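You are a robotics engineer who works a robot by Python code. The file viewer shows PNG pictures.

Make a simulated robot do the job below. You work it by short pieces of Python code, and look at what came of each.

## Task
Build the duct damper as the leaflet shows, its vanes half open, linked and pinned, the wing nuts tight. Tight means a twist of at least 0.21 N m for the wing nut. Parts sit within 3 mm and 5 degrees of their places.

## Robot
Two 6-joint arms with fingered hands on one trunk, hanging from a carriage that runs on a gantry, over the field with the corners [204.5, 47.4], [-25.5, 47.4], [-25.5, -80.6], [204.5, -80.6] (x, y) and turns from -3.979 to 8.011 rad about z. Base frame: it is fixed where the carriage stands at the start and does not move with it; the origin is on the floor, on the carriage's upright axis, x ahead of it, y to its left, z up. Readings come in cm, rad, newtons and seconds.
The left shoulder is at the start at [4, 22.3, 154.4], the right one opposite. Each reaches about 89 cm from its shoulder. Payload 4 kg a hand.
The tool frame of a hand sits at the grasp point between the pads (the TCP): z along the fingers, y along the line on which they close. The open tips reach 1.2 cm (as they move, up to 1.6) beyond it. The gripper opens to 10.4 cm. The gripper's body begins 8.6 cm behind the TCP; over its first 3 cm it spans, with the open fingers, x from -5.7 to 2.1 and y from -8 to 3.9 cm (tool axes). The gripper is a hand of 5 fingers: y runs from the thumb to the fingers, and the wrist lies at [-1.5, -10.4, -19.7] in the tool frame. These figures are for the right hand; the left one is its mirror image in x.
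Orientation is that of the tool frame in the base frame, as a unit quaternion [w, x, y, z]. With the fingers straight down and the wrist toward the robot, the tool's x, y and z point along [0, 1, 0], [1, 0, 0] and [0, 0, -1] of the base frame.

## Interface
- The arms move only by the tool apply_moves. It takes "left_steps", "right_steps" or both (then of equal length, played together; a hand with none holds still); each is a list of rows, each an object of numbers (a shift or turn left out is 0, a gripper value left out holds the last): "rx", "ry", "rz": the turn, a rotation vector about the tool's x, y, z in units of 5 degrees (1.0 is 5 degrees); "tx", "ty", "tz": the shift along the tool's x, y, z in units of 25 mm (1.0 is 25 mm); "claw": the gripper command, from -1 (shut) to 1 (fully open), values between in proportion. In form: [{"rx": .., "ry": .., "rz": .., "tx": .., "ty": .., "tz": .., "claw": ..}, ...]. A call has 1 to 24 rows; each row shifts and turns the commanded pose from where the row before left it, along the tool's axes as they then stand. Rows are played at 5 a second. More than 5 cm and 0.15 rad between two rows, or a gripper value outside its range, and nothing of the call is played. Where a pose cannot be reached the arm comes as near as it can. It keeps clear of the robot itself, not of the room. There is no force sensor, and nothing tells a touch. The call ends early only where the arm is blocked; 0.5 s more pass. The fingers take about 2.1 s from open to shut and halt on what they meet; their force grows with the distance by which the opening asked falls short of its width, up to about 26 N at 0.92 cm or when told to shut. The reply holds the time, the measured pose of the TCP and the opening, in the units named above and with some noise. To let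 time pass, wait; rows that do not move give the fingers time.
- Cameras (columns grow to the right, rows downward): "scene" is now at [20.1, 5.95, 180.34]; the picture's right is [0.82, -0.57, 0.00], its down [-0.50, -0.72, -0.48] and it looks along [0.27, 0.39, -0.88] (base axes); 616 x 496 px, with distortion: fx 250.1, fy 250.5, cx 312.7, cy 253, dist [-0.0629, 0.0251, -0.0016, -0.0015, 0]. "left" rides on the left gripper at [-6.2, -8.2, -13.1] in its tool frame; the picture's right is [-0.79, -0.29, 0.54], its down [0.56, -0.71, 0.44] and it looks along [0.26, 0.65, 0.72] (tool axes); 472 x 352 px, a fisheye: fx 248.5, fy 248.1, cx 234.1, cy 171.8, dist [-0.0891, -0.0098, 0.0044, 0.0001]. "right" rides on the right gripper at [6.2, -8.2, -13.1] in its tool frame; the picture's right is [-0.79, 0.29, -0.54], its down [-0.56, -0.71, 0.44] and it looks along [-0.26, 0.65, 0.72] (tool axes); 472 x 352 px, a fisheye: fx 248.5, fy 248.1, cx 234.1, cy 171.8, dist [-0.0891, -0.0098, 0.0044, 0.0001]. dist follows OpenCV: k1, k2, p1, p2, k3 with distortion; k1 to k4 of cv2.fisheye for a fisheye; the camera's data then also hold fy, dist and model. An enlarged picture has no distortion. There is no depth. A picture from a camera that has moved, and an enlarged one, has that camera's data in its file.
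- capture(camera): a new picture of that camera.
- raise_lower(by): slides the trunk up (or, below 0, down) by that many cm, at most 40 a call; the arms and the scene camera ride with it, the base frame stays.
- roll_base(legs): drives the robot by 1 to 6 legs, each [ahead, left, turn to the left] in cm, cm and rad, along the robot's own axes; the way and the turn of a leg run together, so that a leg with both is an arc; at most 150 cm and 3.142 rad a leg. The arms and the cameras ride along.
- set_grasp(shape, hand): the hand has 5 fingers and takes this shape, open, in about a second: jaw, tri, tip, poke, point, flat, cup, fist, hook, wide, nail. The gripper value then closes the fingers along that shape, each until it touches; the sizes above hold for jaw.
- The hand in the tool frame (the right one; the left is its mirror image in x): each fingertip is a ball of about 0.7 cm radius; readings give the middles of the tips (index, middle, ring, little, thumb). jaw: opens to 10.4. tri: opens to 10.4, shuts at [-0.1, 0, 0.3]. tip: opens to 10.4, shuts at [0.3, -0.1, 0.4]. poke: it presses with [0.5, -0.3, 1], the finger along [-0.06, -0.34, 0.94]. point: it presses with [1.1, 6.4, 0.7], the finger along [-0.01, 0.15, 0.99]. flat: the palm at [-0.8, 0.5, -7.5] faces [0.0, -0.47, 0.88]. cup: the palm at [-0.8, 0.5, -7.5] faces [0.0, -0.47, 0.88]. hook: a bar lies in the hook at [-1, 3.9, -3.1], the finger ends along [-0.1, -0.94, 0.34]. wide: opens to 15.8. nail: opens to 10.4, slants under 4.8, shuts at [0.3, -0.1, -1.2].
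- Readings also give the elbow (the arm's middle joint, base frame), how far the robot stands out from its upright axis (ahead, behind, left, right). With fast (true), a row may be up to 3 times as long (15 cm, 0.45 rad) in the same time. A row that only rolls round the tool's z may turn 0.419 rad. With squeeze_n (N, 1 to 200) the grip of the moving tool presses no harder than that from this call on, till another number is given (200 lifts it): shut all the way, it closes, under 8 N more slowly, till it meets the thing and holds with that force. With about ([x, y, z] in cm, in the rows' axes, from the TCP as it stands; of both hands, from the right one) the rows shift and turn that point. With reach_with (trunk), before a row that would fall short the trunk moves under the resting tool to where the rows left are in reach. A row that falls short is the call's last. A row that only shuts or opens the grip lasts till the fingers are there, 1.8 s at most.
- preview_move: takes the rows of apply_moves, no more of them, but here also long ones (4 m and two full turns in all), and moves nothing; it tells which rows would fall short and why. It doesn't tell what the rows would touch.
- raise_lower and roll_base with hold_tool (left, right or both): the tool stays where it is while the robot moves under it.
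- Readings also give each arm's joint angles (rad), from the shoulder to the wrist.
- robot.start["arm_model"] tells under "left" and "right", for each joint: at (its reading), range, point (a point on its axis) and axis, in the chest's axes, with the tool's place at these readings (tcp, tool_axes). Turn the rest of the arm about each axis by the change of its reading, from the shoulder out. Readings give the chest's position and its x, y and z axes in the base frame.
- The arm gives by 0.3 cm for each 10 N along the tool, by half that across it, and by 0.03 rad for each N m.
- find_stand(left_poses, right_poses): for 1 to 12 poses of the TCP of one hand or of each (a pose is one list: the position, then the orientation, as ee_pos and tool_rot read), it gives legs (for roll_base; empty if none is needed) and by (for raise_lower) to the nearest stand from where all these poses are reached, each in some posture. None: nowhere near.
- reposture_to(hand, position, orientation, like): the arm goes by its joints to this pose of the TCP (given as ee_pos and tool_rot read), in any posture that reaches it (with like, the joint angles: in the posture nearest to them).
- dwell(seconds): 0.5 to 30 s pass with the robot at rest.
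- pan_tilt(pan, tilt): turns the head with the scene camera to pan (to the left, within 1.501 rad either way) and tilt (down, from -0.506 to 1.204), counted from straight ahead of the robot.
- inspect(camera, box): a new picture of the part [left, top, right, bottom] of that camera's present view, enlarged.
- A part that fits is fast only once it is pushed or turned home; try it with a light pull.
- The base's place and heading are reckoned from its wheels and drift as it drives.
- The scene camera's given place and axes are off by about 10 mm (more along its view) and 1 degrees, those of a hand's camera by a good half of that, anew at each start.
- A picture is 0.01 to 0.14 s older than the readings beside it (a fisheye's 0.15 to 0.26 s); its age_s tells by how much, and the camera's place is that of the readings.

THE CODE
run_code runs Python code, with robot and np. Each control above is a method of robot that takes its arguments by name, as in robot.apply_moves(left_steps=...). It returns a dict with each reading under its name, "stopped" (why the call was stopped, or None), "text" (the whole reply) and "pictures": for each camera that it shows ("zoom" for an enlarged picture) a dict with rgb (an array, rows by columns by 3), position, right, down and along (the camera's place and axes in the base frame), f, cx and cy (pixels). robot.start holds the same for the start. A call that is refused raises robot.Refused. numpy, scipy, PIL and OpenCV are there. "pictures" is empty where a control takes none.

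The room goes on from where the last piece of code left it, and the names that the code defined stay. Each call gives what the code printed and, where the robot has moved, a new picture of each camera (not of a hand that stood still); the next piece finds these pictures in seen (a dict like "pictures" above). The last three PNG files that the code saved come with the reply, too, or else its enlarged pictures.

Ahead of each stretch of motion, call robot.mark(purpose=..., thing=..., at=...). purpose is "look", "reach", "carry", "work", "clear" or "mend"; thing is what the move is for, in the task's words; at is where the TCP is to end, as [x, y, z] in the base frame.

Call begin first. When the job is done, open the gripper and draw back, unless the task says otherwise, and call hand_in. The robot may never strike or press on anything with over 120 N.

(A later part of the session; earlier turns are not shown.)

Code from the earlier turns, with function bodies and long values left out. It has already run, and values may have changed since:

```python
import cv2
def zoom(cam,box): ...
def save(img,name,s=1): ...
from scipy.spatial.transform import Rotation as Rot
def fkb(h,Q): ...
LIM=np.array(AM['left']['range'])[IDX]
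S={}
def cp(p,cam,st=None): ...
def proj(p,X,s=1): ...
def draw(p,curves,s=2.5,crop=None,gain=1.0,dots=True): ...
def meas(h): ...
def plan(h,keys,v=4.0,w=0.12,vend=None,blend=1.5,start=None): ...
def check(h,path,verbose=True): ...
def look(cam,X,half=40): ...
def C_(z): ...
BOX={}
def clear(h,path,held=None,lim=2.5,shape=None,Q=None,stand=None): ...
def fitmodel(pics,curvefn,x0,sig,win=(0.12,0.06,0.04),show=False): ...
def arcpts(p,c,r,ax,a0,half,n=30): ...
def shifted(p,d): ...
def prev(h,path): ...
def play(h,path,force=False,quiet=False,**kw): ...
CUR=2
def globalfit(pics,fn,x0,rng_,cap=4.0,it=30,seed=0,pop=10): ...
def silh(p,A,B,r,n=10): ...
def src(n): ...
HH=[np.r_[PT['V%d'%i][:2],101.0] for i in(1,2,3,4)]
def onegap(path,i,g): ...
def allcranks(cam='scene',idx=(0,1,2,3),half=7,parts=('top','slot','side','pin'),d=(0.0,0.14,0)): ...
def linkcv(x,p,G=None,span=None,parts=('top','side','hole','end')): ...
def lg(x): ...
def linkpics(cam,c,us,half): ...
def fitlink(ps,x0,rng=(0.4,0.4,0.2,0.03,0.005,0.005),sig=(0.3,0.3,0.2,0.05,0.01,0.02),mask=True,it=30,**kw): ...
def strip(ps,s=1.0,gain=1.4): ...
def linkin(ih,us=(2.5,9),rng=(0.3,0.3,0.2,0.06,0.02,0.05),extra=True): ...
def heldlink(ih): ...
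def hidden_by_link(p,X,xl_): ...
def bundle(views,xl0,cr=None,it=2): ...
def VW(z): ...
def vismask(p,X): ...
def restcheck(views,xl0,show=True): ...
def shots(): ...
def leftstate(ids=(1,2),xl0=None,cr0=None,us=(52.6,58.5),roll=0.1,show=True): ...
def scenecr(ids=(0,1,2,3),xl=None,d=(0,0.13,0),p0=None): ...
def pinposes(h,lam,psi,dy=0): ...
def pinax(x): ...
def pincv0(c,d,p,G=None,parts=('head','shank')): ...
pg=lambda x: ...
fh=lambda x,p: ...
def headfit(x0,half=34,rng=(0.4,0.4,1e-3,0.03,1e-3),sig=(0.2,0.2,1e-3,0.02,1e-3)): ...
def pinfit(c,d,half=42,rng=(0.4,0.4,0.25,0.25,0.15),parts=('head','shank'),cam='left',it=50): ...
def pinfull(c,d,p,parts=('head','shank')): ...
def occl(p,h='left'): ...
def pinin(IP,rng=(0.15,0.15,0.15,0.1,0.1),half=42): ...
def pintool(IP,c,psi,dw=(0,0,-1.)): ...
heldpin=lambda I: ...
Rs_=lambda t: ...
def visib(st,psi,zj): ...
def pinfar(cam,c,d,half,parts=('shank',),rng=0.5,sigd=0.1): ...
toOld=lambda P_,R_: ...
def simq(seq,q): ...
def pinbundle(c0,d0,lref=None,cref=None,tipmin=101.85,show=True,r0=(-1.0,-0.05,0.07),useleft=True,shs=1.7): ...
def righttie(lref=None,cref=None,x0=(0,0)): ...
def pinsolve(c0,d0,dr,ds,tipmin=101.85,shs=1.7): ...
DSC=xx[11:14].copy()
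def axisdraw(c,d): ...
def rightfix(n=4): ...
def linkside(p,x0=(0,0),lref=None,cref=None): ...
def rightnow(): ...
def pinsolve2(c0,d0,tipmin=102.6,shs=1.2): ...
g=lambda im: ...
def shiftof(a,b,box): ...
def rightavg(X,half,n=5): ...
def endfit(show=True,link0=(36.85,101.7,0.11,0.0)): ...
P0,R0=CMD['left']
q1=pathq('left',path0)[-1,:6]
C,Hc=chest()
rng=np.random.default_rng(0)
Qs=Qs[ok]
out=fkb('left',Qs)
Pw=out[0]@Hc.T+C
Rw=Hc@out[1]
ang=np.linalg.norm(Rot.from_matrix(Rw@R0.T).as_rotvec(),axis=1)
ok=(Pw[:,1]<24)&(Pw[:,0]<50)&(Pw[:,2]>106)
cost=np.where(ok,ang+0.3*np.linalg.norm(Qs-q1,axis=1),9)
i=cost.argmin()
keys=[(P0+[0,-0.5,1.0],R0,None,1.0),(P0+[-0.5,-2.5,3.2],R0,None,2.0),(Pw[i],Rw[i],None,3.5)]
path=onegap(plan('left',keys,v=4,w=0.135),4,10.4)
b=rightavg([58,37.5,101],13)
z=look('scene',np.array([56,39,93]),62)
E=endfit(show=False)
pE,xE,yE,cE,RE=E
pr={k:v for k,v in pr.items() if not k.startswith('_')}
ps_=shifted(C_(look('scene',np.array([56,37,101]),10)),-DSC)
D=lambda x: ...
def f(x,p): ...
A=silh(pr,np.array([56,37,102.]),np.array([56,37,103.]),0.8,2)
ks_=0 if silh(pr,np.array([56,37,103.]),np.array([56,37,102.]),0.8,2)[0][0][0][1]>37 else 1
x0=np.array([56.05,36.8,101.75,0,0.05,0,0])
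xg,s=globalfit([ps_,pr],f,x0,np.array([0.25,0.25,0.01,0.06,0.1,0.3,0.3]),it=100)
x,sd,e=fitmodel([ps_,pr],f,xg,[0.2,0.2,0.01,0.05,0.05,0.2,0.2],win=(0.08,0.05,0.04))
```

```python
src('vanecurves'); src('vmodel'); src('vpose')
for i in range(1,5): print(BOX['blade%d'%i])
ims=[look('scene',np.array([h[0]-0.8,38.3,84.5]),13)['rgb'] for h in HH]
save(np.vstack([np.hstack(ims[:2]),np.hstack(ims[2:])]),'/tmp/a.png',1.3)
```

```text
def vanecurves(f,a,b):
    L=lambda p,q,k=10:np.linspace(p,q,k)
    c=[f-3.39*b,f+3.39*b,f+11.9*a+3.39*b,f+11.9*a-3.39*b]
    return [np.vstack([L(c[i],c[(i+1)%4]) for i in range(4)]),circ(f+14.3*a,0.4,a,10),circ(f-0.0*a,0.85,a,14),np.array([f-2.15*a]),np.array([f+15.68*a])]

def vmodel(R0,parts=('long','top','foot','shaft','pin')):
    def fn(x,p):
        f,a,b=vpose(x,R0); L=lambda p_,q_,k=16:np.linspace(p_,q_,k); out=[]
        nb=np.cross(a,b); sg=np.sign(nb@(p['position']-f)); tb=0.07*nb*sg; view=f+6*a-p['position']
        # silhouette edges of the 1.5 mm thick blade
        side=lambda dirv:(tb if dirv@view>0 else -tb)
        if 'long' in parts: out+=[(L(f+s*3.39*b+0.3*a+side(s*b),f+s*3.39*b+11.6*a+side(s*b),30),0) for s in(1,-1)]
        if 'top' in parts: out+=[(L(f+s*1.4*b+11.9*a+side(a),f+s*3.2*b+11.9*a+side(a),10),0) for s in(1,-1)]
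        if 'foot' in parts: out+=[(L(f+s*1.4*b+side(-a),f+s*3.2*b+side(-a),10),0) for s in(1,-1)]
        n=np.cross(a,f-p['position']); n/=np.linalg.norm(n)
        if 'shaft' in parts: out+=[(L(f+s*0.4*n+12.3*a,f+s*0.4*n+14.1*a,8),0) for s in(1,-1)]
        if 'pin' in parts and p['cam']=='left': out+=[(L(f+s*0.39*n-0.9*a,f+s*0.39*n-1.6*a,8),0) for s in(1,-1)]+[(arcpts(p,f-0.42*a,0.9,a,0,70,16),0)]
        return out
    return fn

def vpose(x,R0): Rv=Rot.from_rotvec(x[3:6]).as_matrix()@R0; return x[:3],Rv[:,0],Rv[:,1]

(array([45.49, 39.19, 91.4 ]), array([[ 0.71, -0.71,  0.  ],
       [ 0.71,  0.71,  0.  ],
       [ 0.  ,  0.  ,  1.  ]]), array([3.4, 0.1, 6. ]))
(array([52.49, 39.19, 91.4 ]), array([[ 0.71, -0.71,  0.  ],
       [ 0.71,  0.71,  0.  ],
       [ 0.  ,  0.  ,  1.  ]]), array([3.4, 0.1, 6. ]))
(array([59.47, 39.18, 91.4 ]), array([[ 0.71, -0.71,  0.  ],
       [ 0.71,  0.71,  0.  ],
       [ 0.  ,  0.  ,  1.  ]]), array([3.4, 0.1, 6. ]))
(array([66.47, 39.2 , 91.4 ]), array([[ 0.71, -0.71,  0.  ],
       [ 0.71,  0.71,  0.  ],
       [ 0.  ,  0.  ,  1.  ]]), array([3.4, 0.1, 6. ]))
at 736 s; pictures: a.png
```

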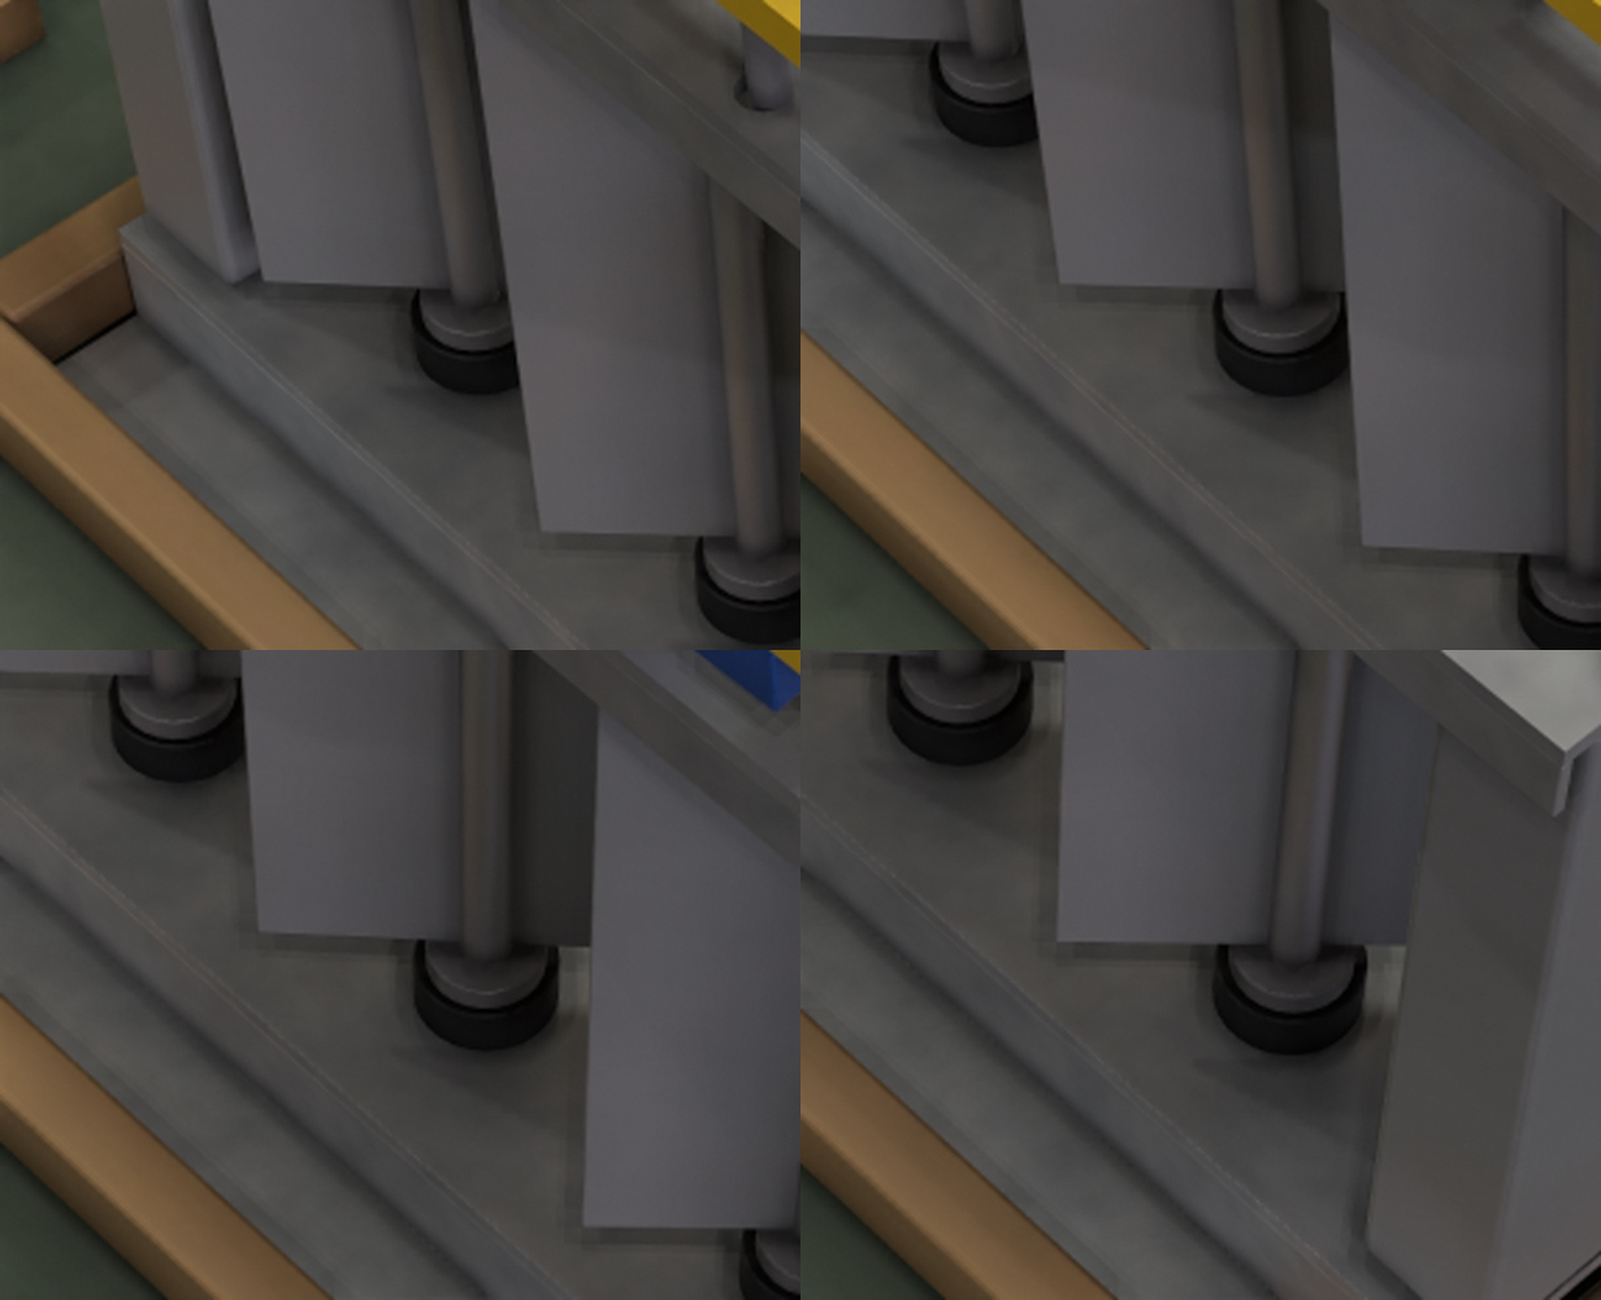

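```python
items=[]
def sceneavg(X,half,n=4):
    p0=robot.capture(camera='scene')['pictures']['scene']; u,v=proj(cp(p0,'scene'),np.array(X))[0]; bx=[u-half*1.24,v-half,u+half*1.24,v+half]
    zs=[zoom('scene',bx) for i in range(n)]; z=dict(zs[0]); z['rgb']=np.mean([q['rgb'].astype(float) for q in zs],0).astype(np.uint8); z['cam']='scene'; z['st']=CUR; return C_(z)
ims=[]
for i,h in enumerate(HH):
    p=shifted(sceneavg([h[0]-0.8,38.3,85.4],10),-DSC); p['rgb']=np.clip(p['rgb'].astype(float)*2.2,0,255).astype(np.uint8)
    def f(x,p):
        b=np.array([np.cos(x[3]),np.sin(x[3]),0]); n=np.array([b[1],-b[0],0]); c=x[:3]+0.07*n
        o=[(np.linspace(c-3.3*b,c-1.2*b,24),0),(np.linspace(c-3.39*b+[0,0,0.2],c-3.39*b+[0,0,3],12),0)]
        if i>=2: o.append((np.linspace(c+1.2*b,c+1.45*b,4),0))
        return o
    x0=np.r_[h[0],39.09,85.4,np.pi/4]; xg,s=globalfit([p],f,x0,np.array([0.3,0.3,0.01,0.12]),it=40); x,sd,e=fitmodel([p],f,xg,[0.2,0.2,0.01,0.1],win=(0.1,0.06))
    print('vane',i+1,x[:3],np.degrees(x[3]).round(1),np.degrees(sd[3]).round(2),round(e,2),round(s,2)); ims.append(draw(p,[c for c,_ in f(x,p)],1.2))
save(np.vstack([np.hstack(ims[:2]),np.hstack(ims[2:])]),'/tmp/a.png')
xs_,oc_=scenecr(d=-DSC)
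```

```text
vane 1 [45.38 39.12 85.41] 43.9 0.34 0.39 1.0
vane 2 [52.37 39.13 85.39] 45.6 0.38 0.29 1.0
vane 3 [59.43 39.13 85.4 ] 43.9 0.11 0.35 1.0
vane 4 [66.47 39.13 85.41] 46.2 0.12 0.47 1.0
link [ 56.03  36.87 101.69] [0.11 0.12 6.53] sd [0.05 0.04 0.06] [0.06 0.09 0.21] 0.2 0.88
scene crank 0 [ 45.53  38.97 101.11] [-91.74   5.96  -0.38] sd 0.15 0.68 base at rim [38.13 99.95]
scene crank 1 [ 52.51  38.97 101.11] [-90.41   5.8   -0.01] sd 0.12 0.72 base at rim [38.13 99.95]
scene crank 2 [ 59.54  38.98 101.08] [-91.71   5.67  -0.14] sd 0.15 0.77 base at rim [38.14 99.92]
scene crank 3 [ 66.5   38.98 101.1 ] [-89.09   5.68   0.03] sd 0.14 0.7 base at rim [38.14 99.94]
at 736 s; pictures: a.png, c.png
```

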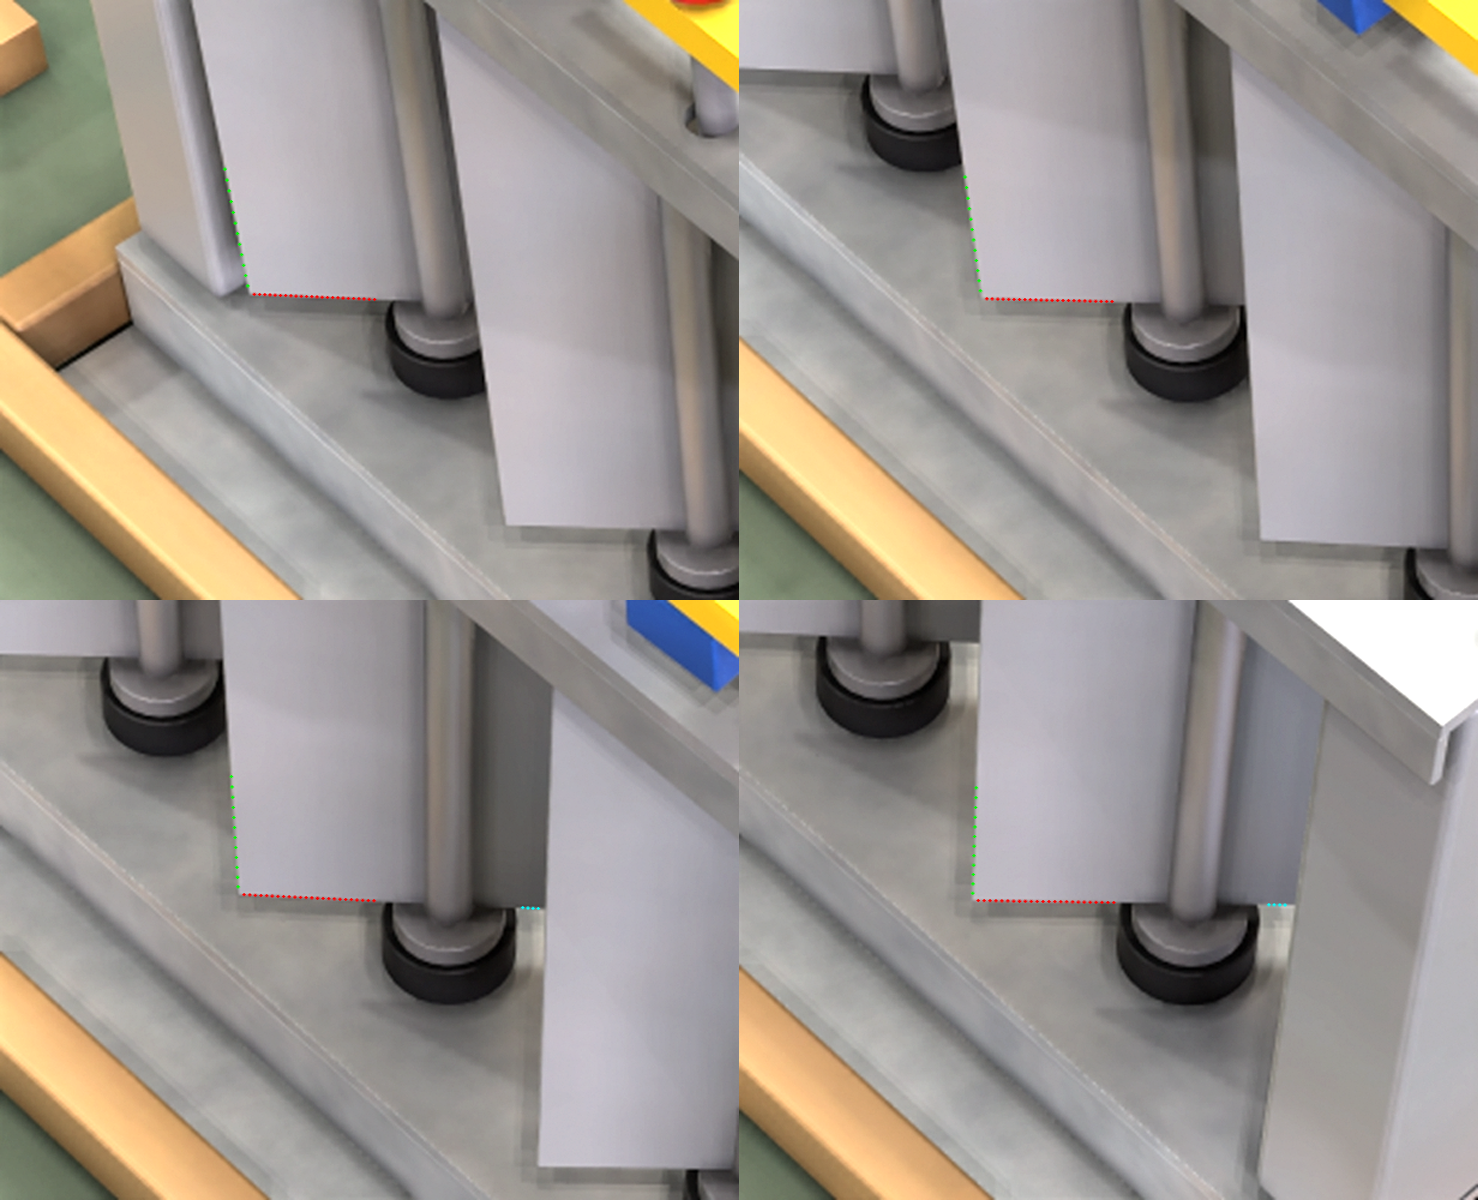

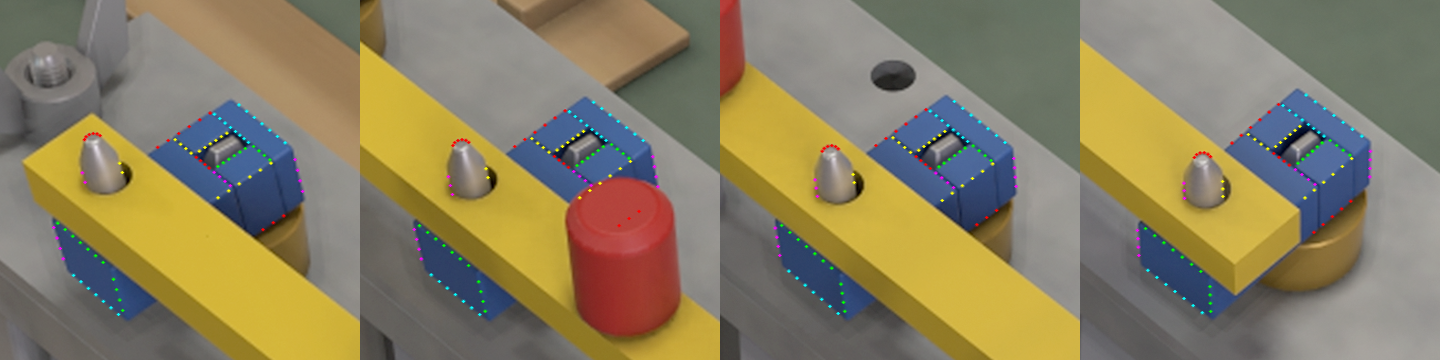

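```python
ims=[sceneavg([40.7,39.1,99.7],7)['rgb'],sceneavg([71.45,39.1,99.7],9)['rgb']]
save(np.hstack(ims),'/tmp/a.png',1.2)
z=zoom('scene',[60,0,560,403]); save(z['rgb'],'/tmp/b.png',2)
print(S['left_finger_gap'],S['right_finger_gap'],meas('left')[0],meas('right')[0])
```

```text
9.26 2.63 [ 49.35  23.78 109.09] [106.14  55.55 111.14]
at 736 s; pictures: a.png, b.png
```

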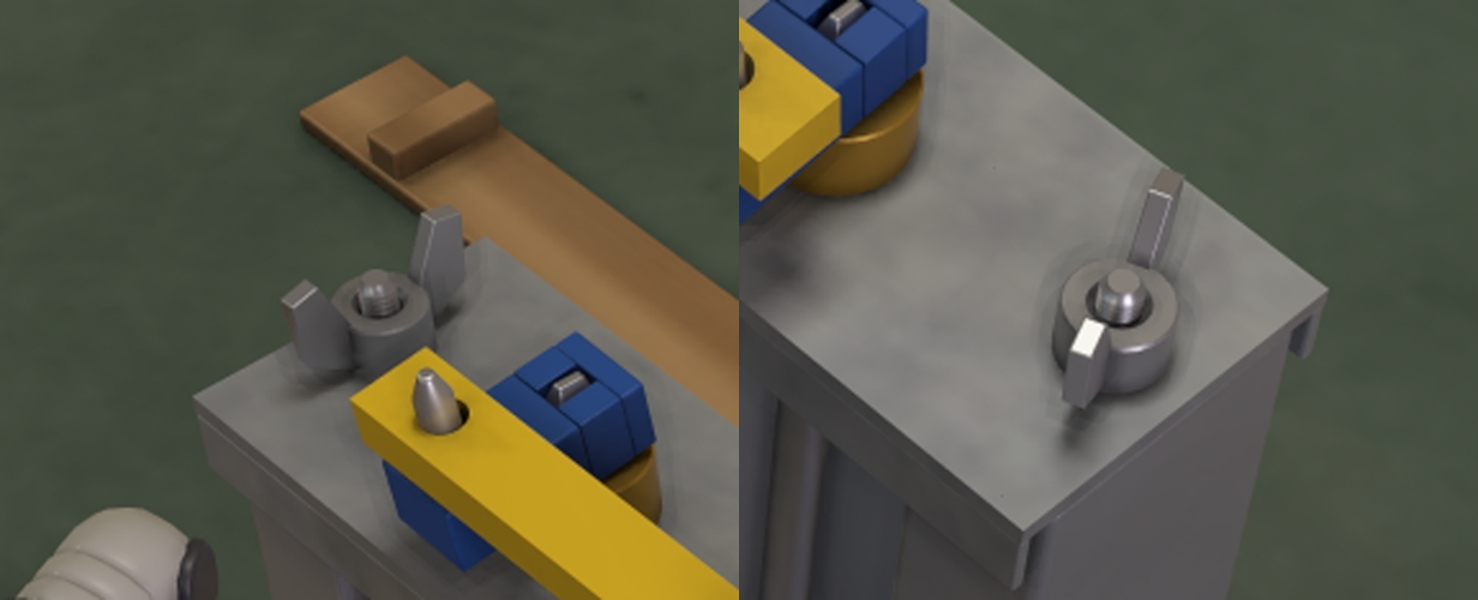

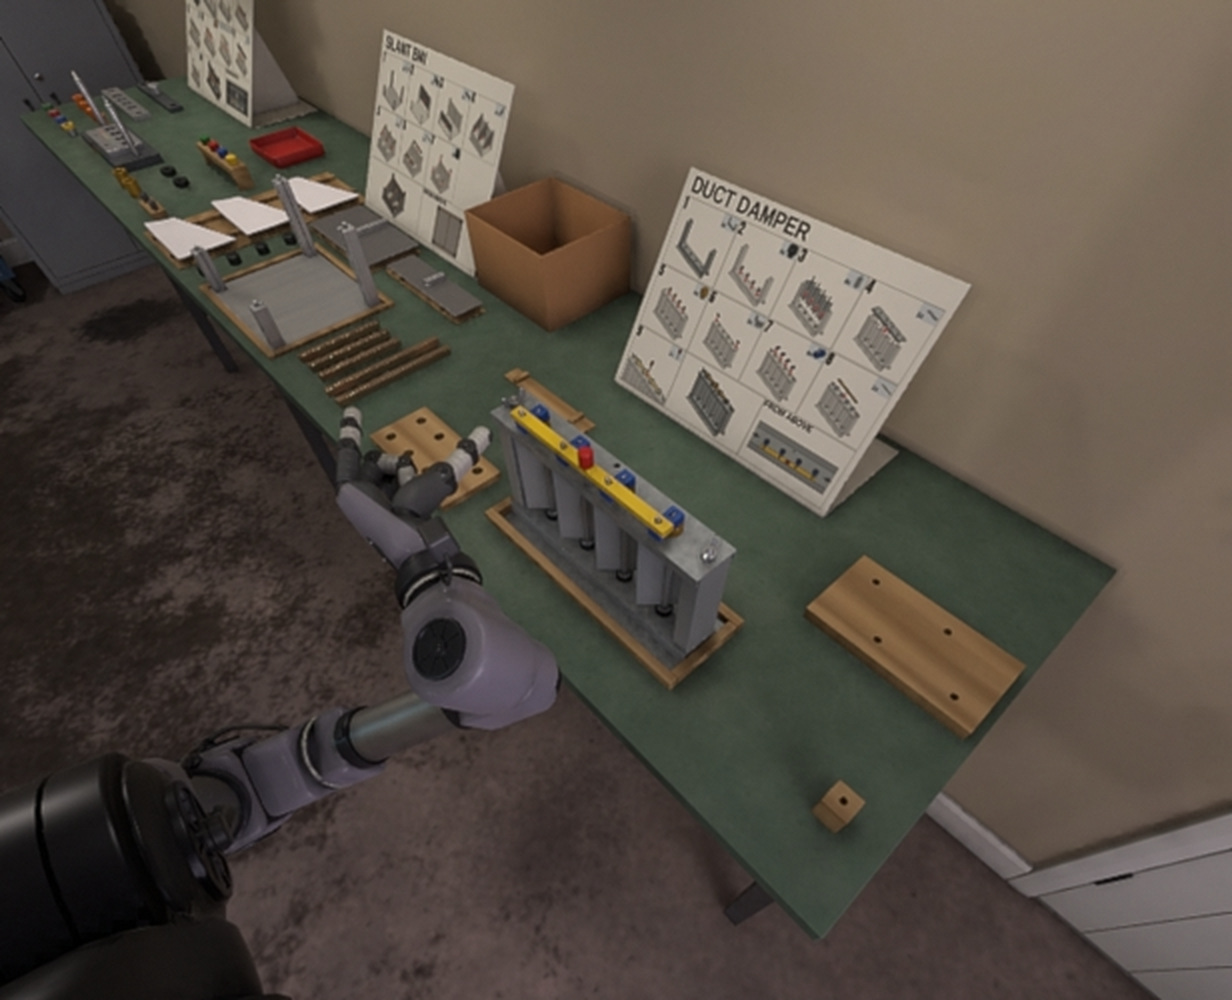

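Request:
hand_in()

```text
Handed in.
```

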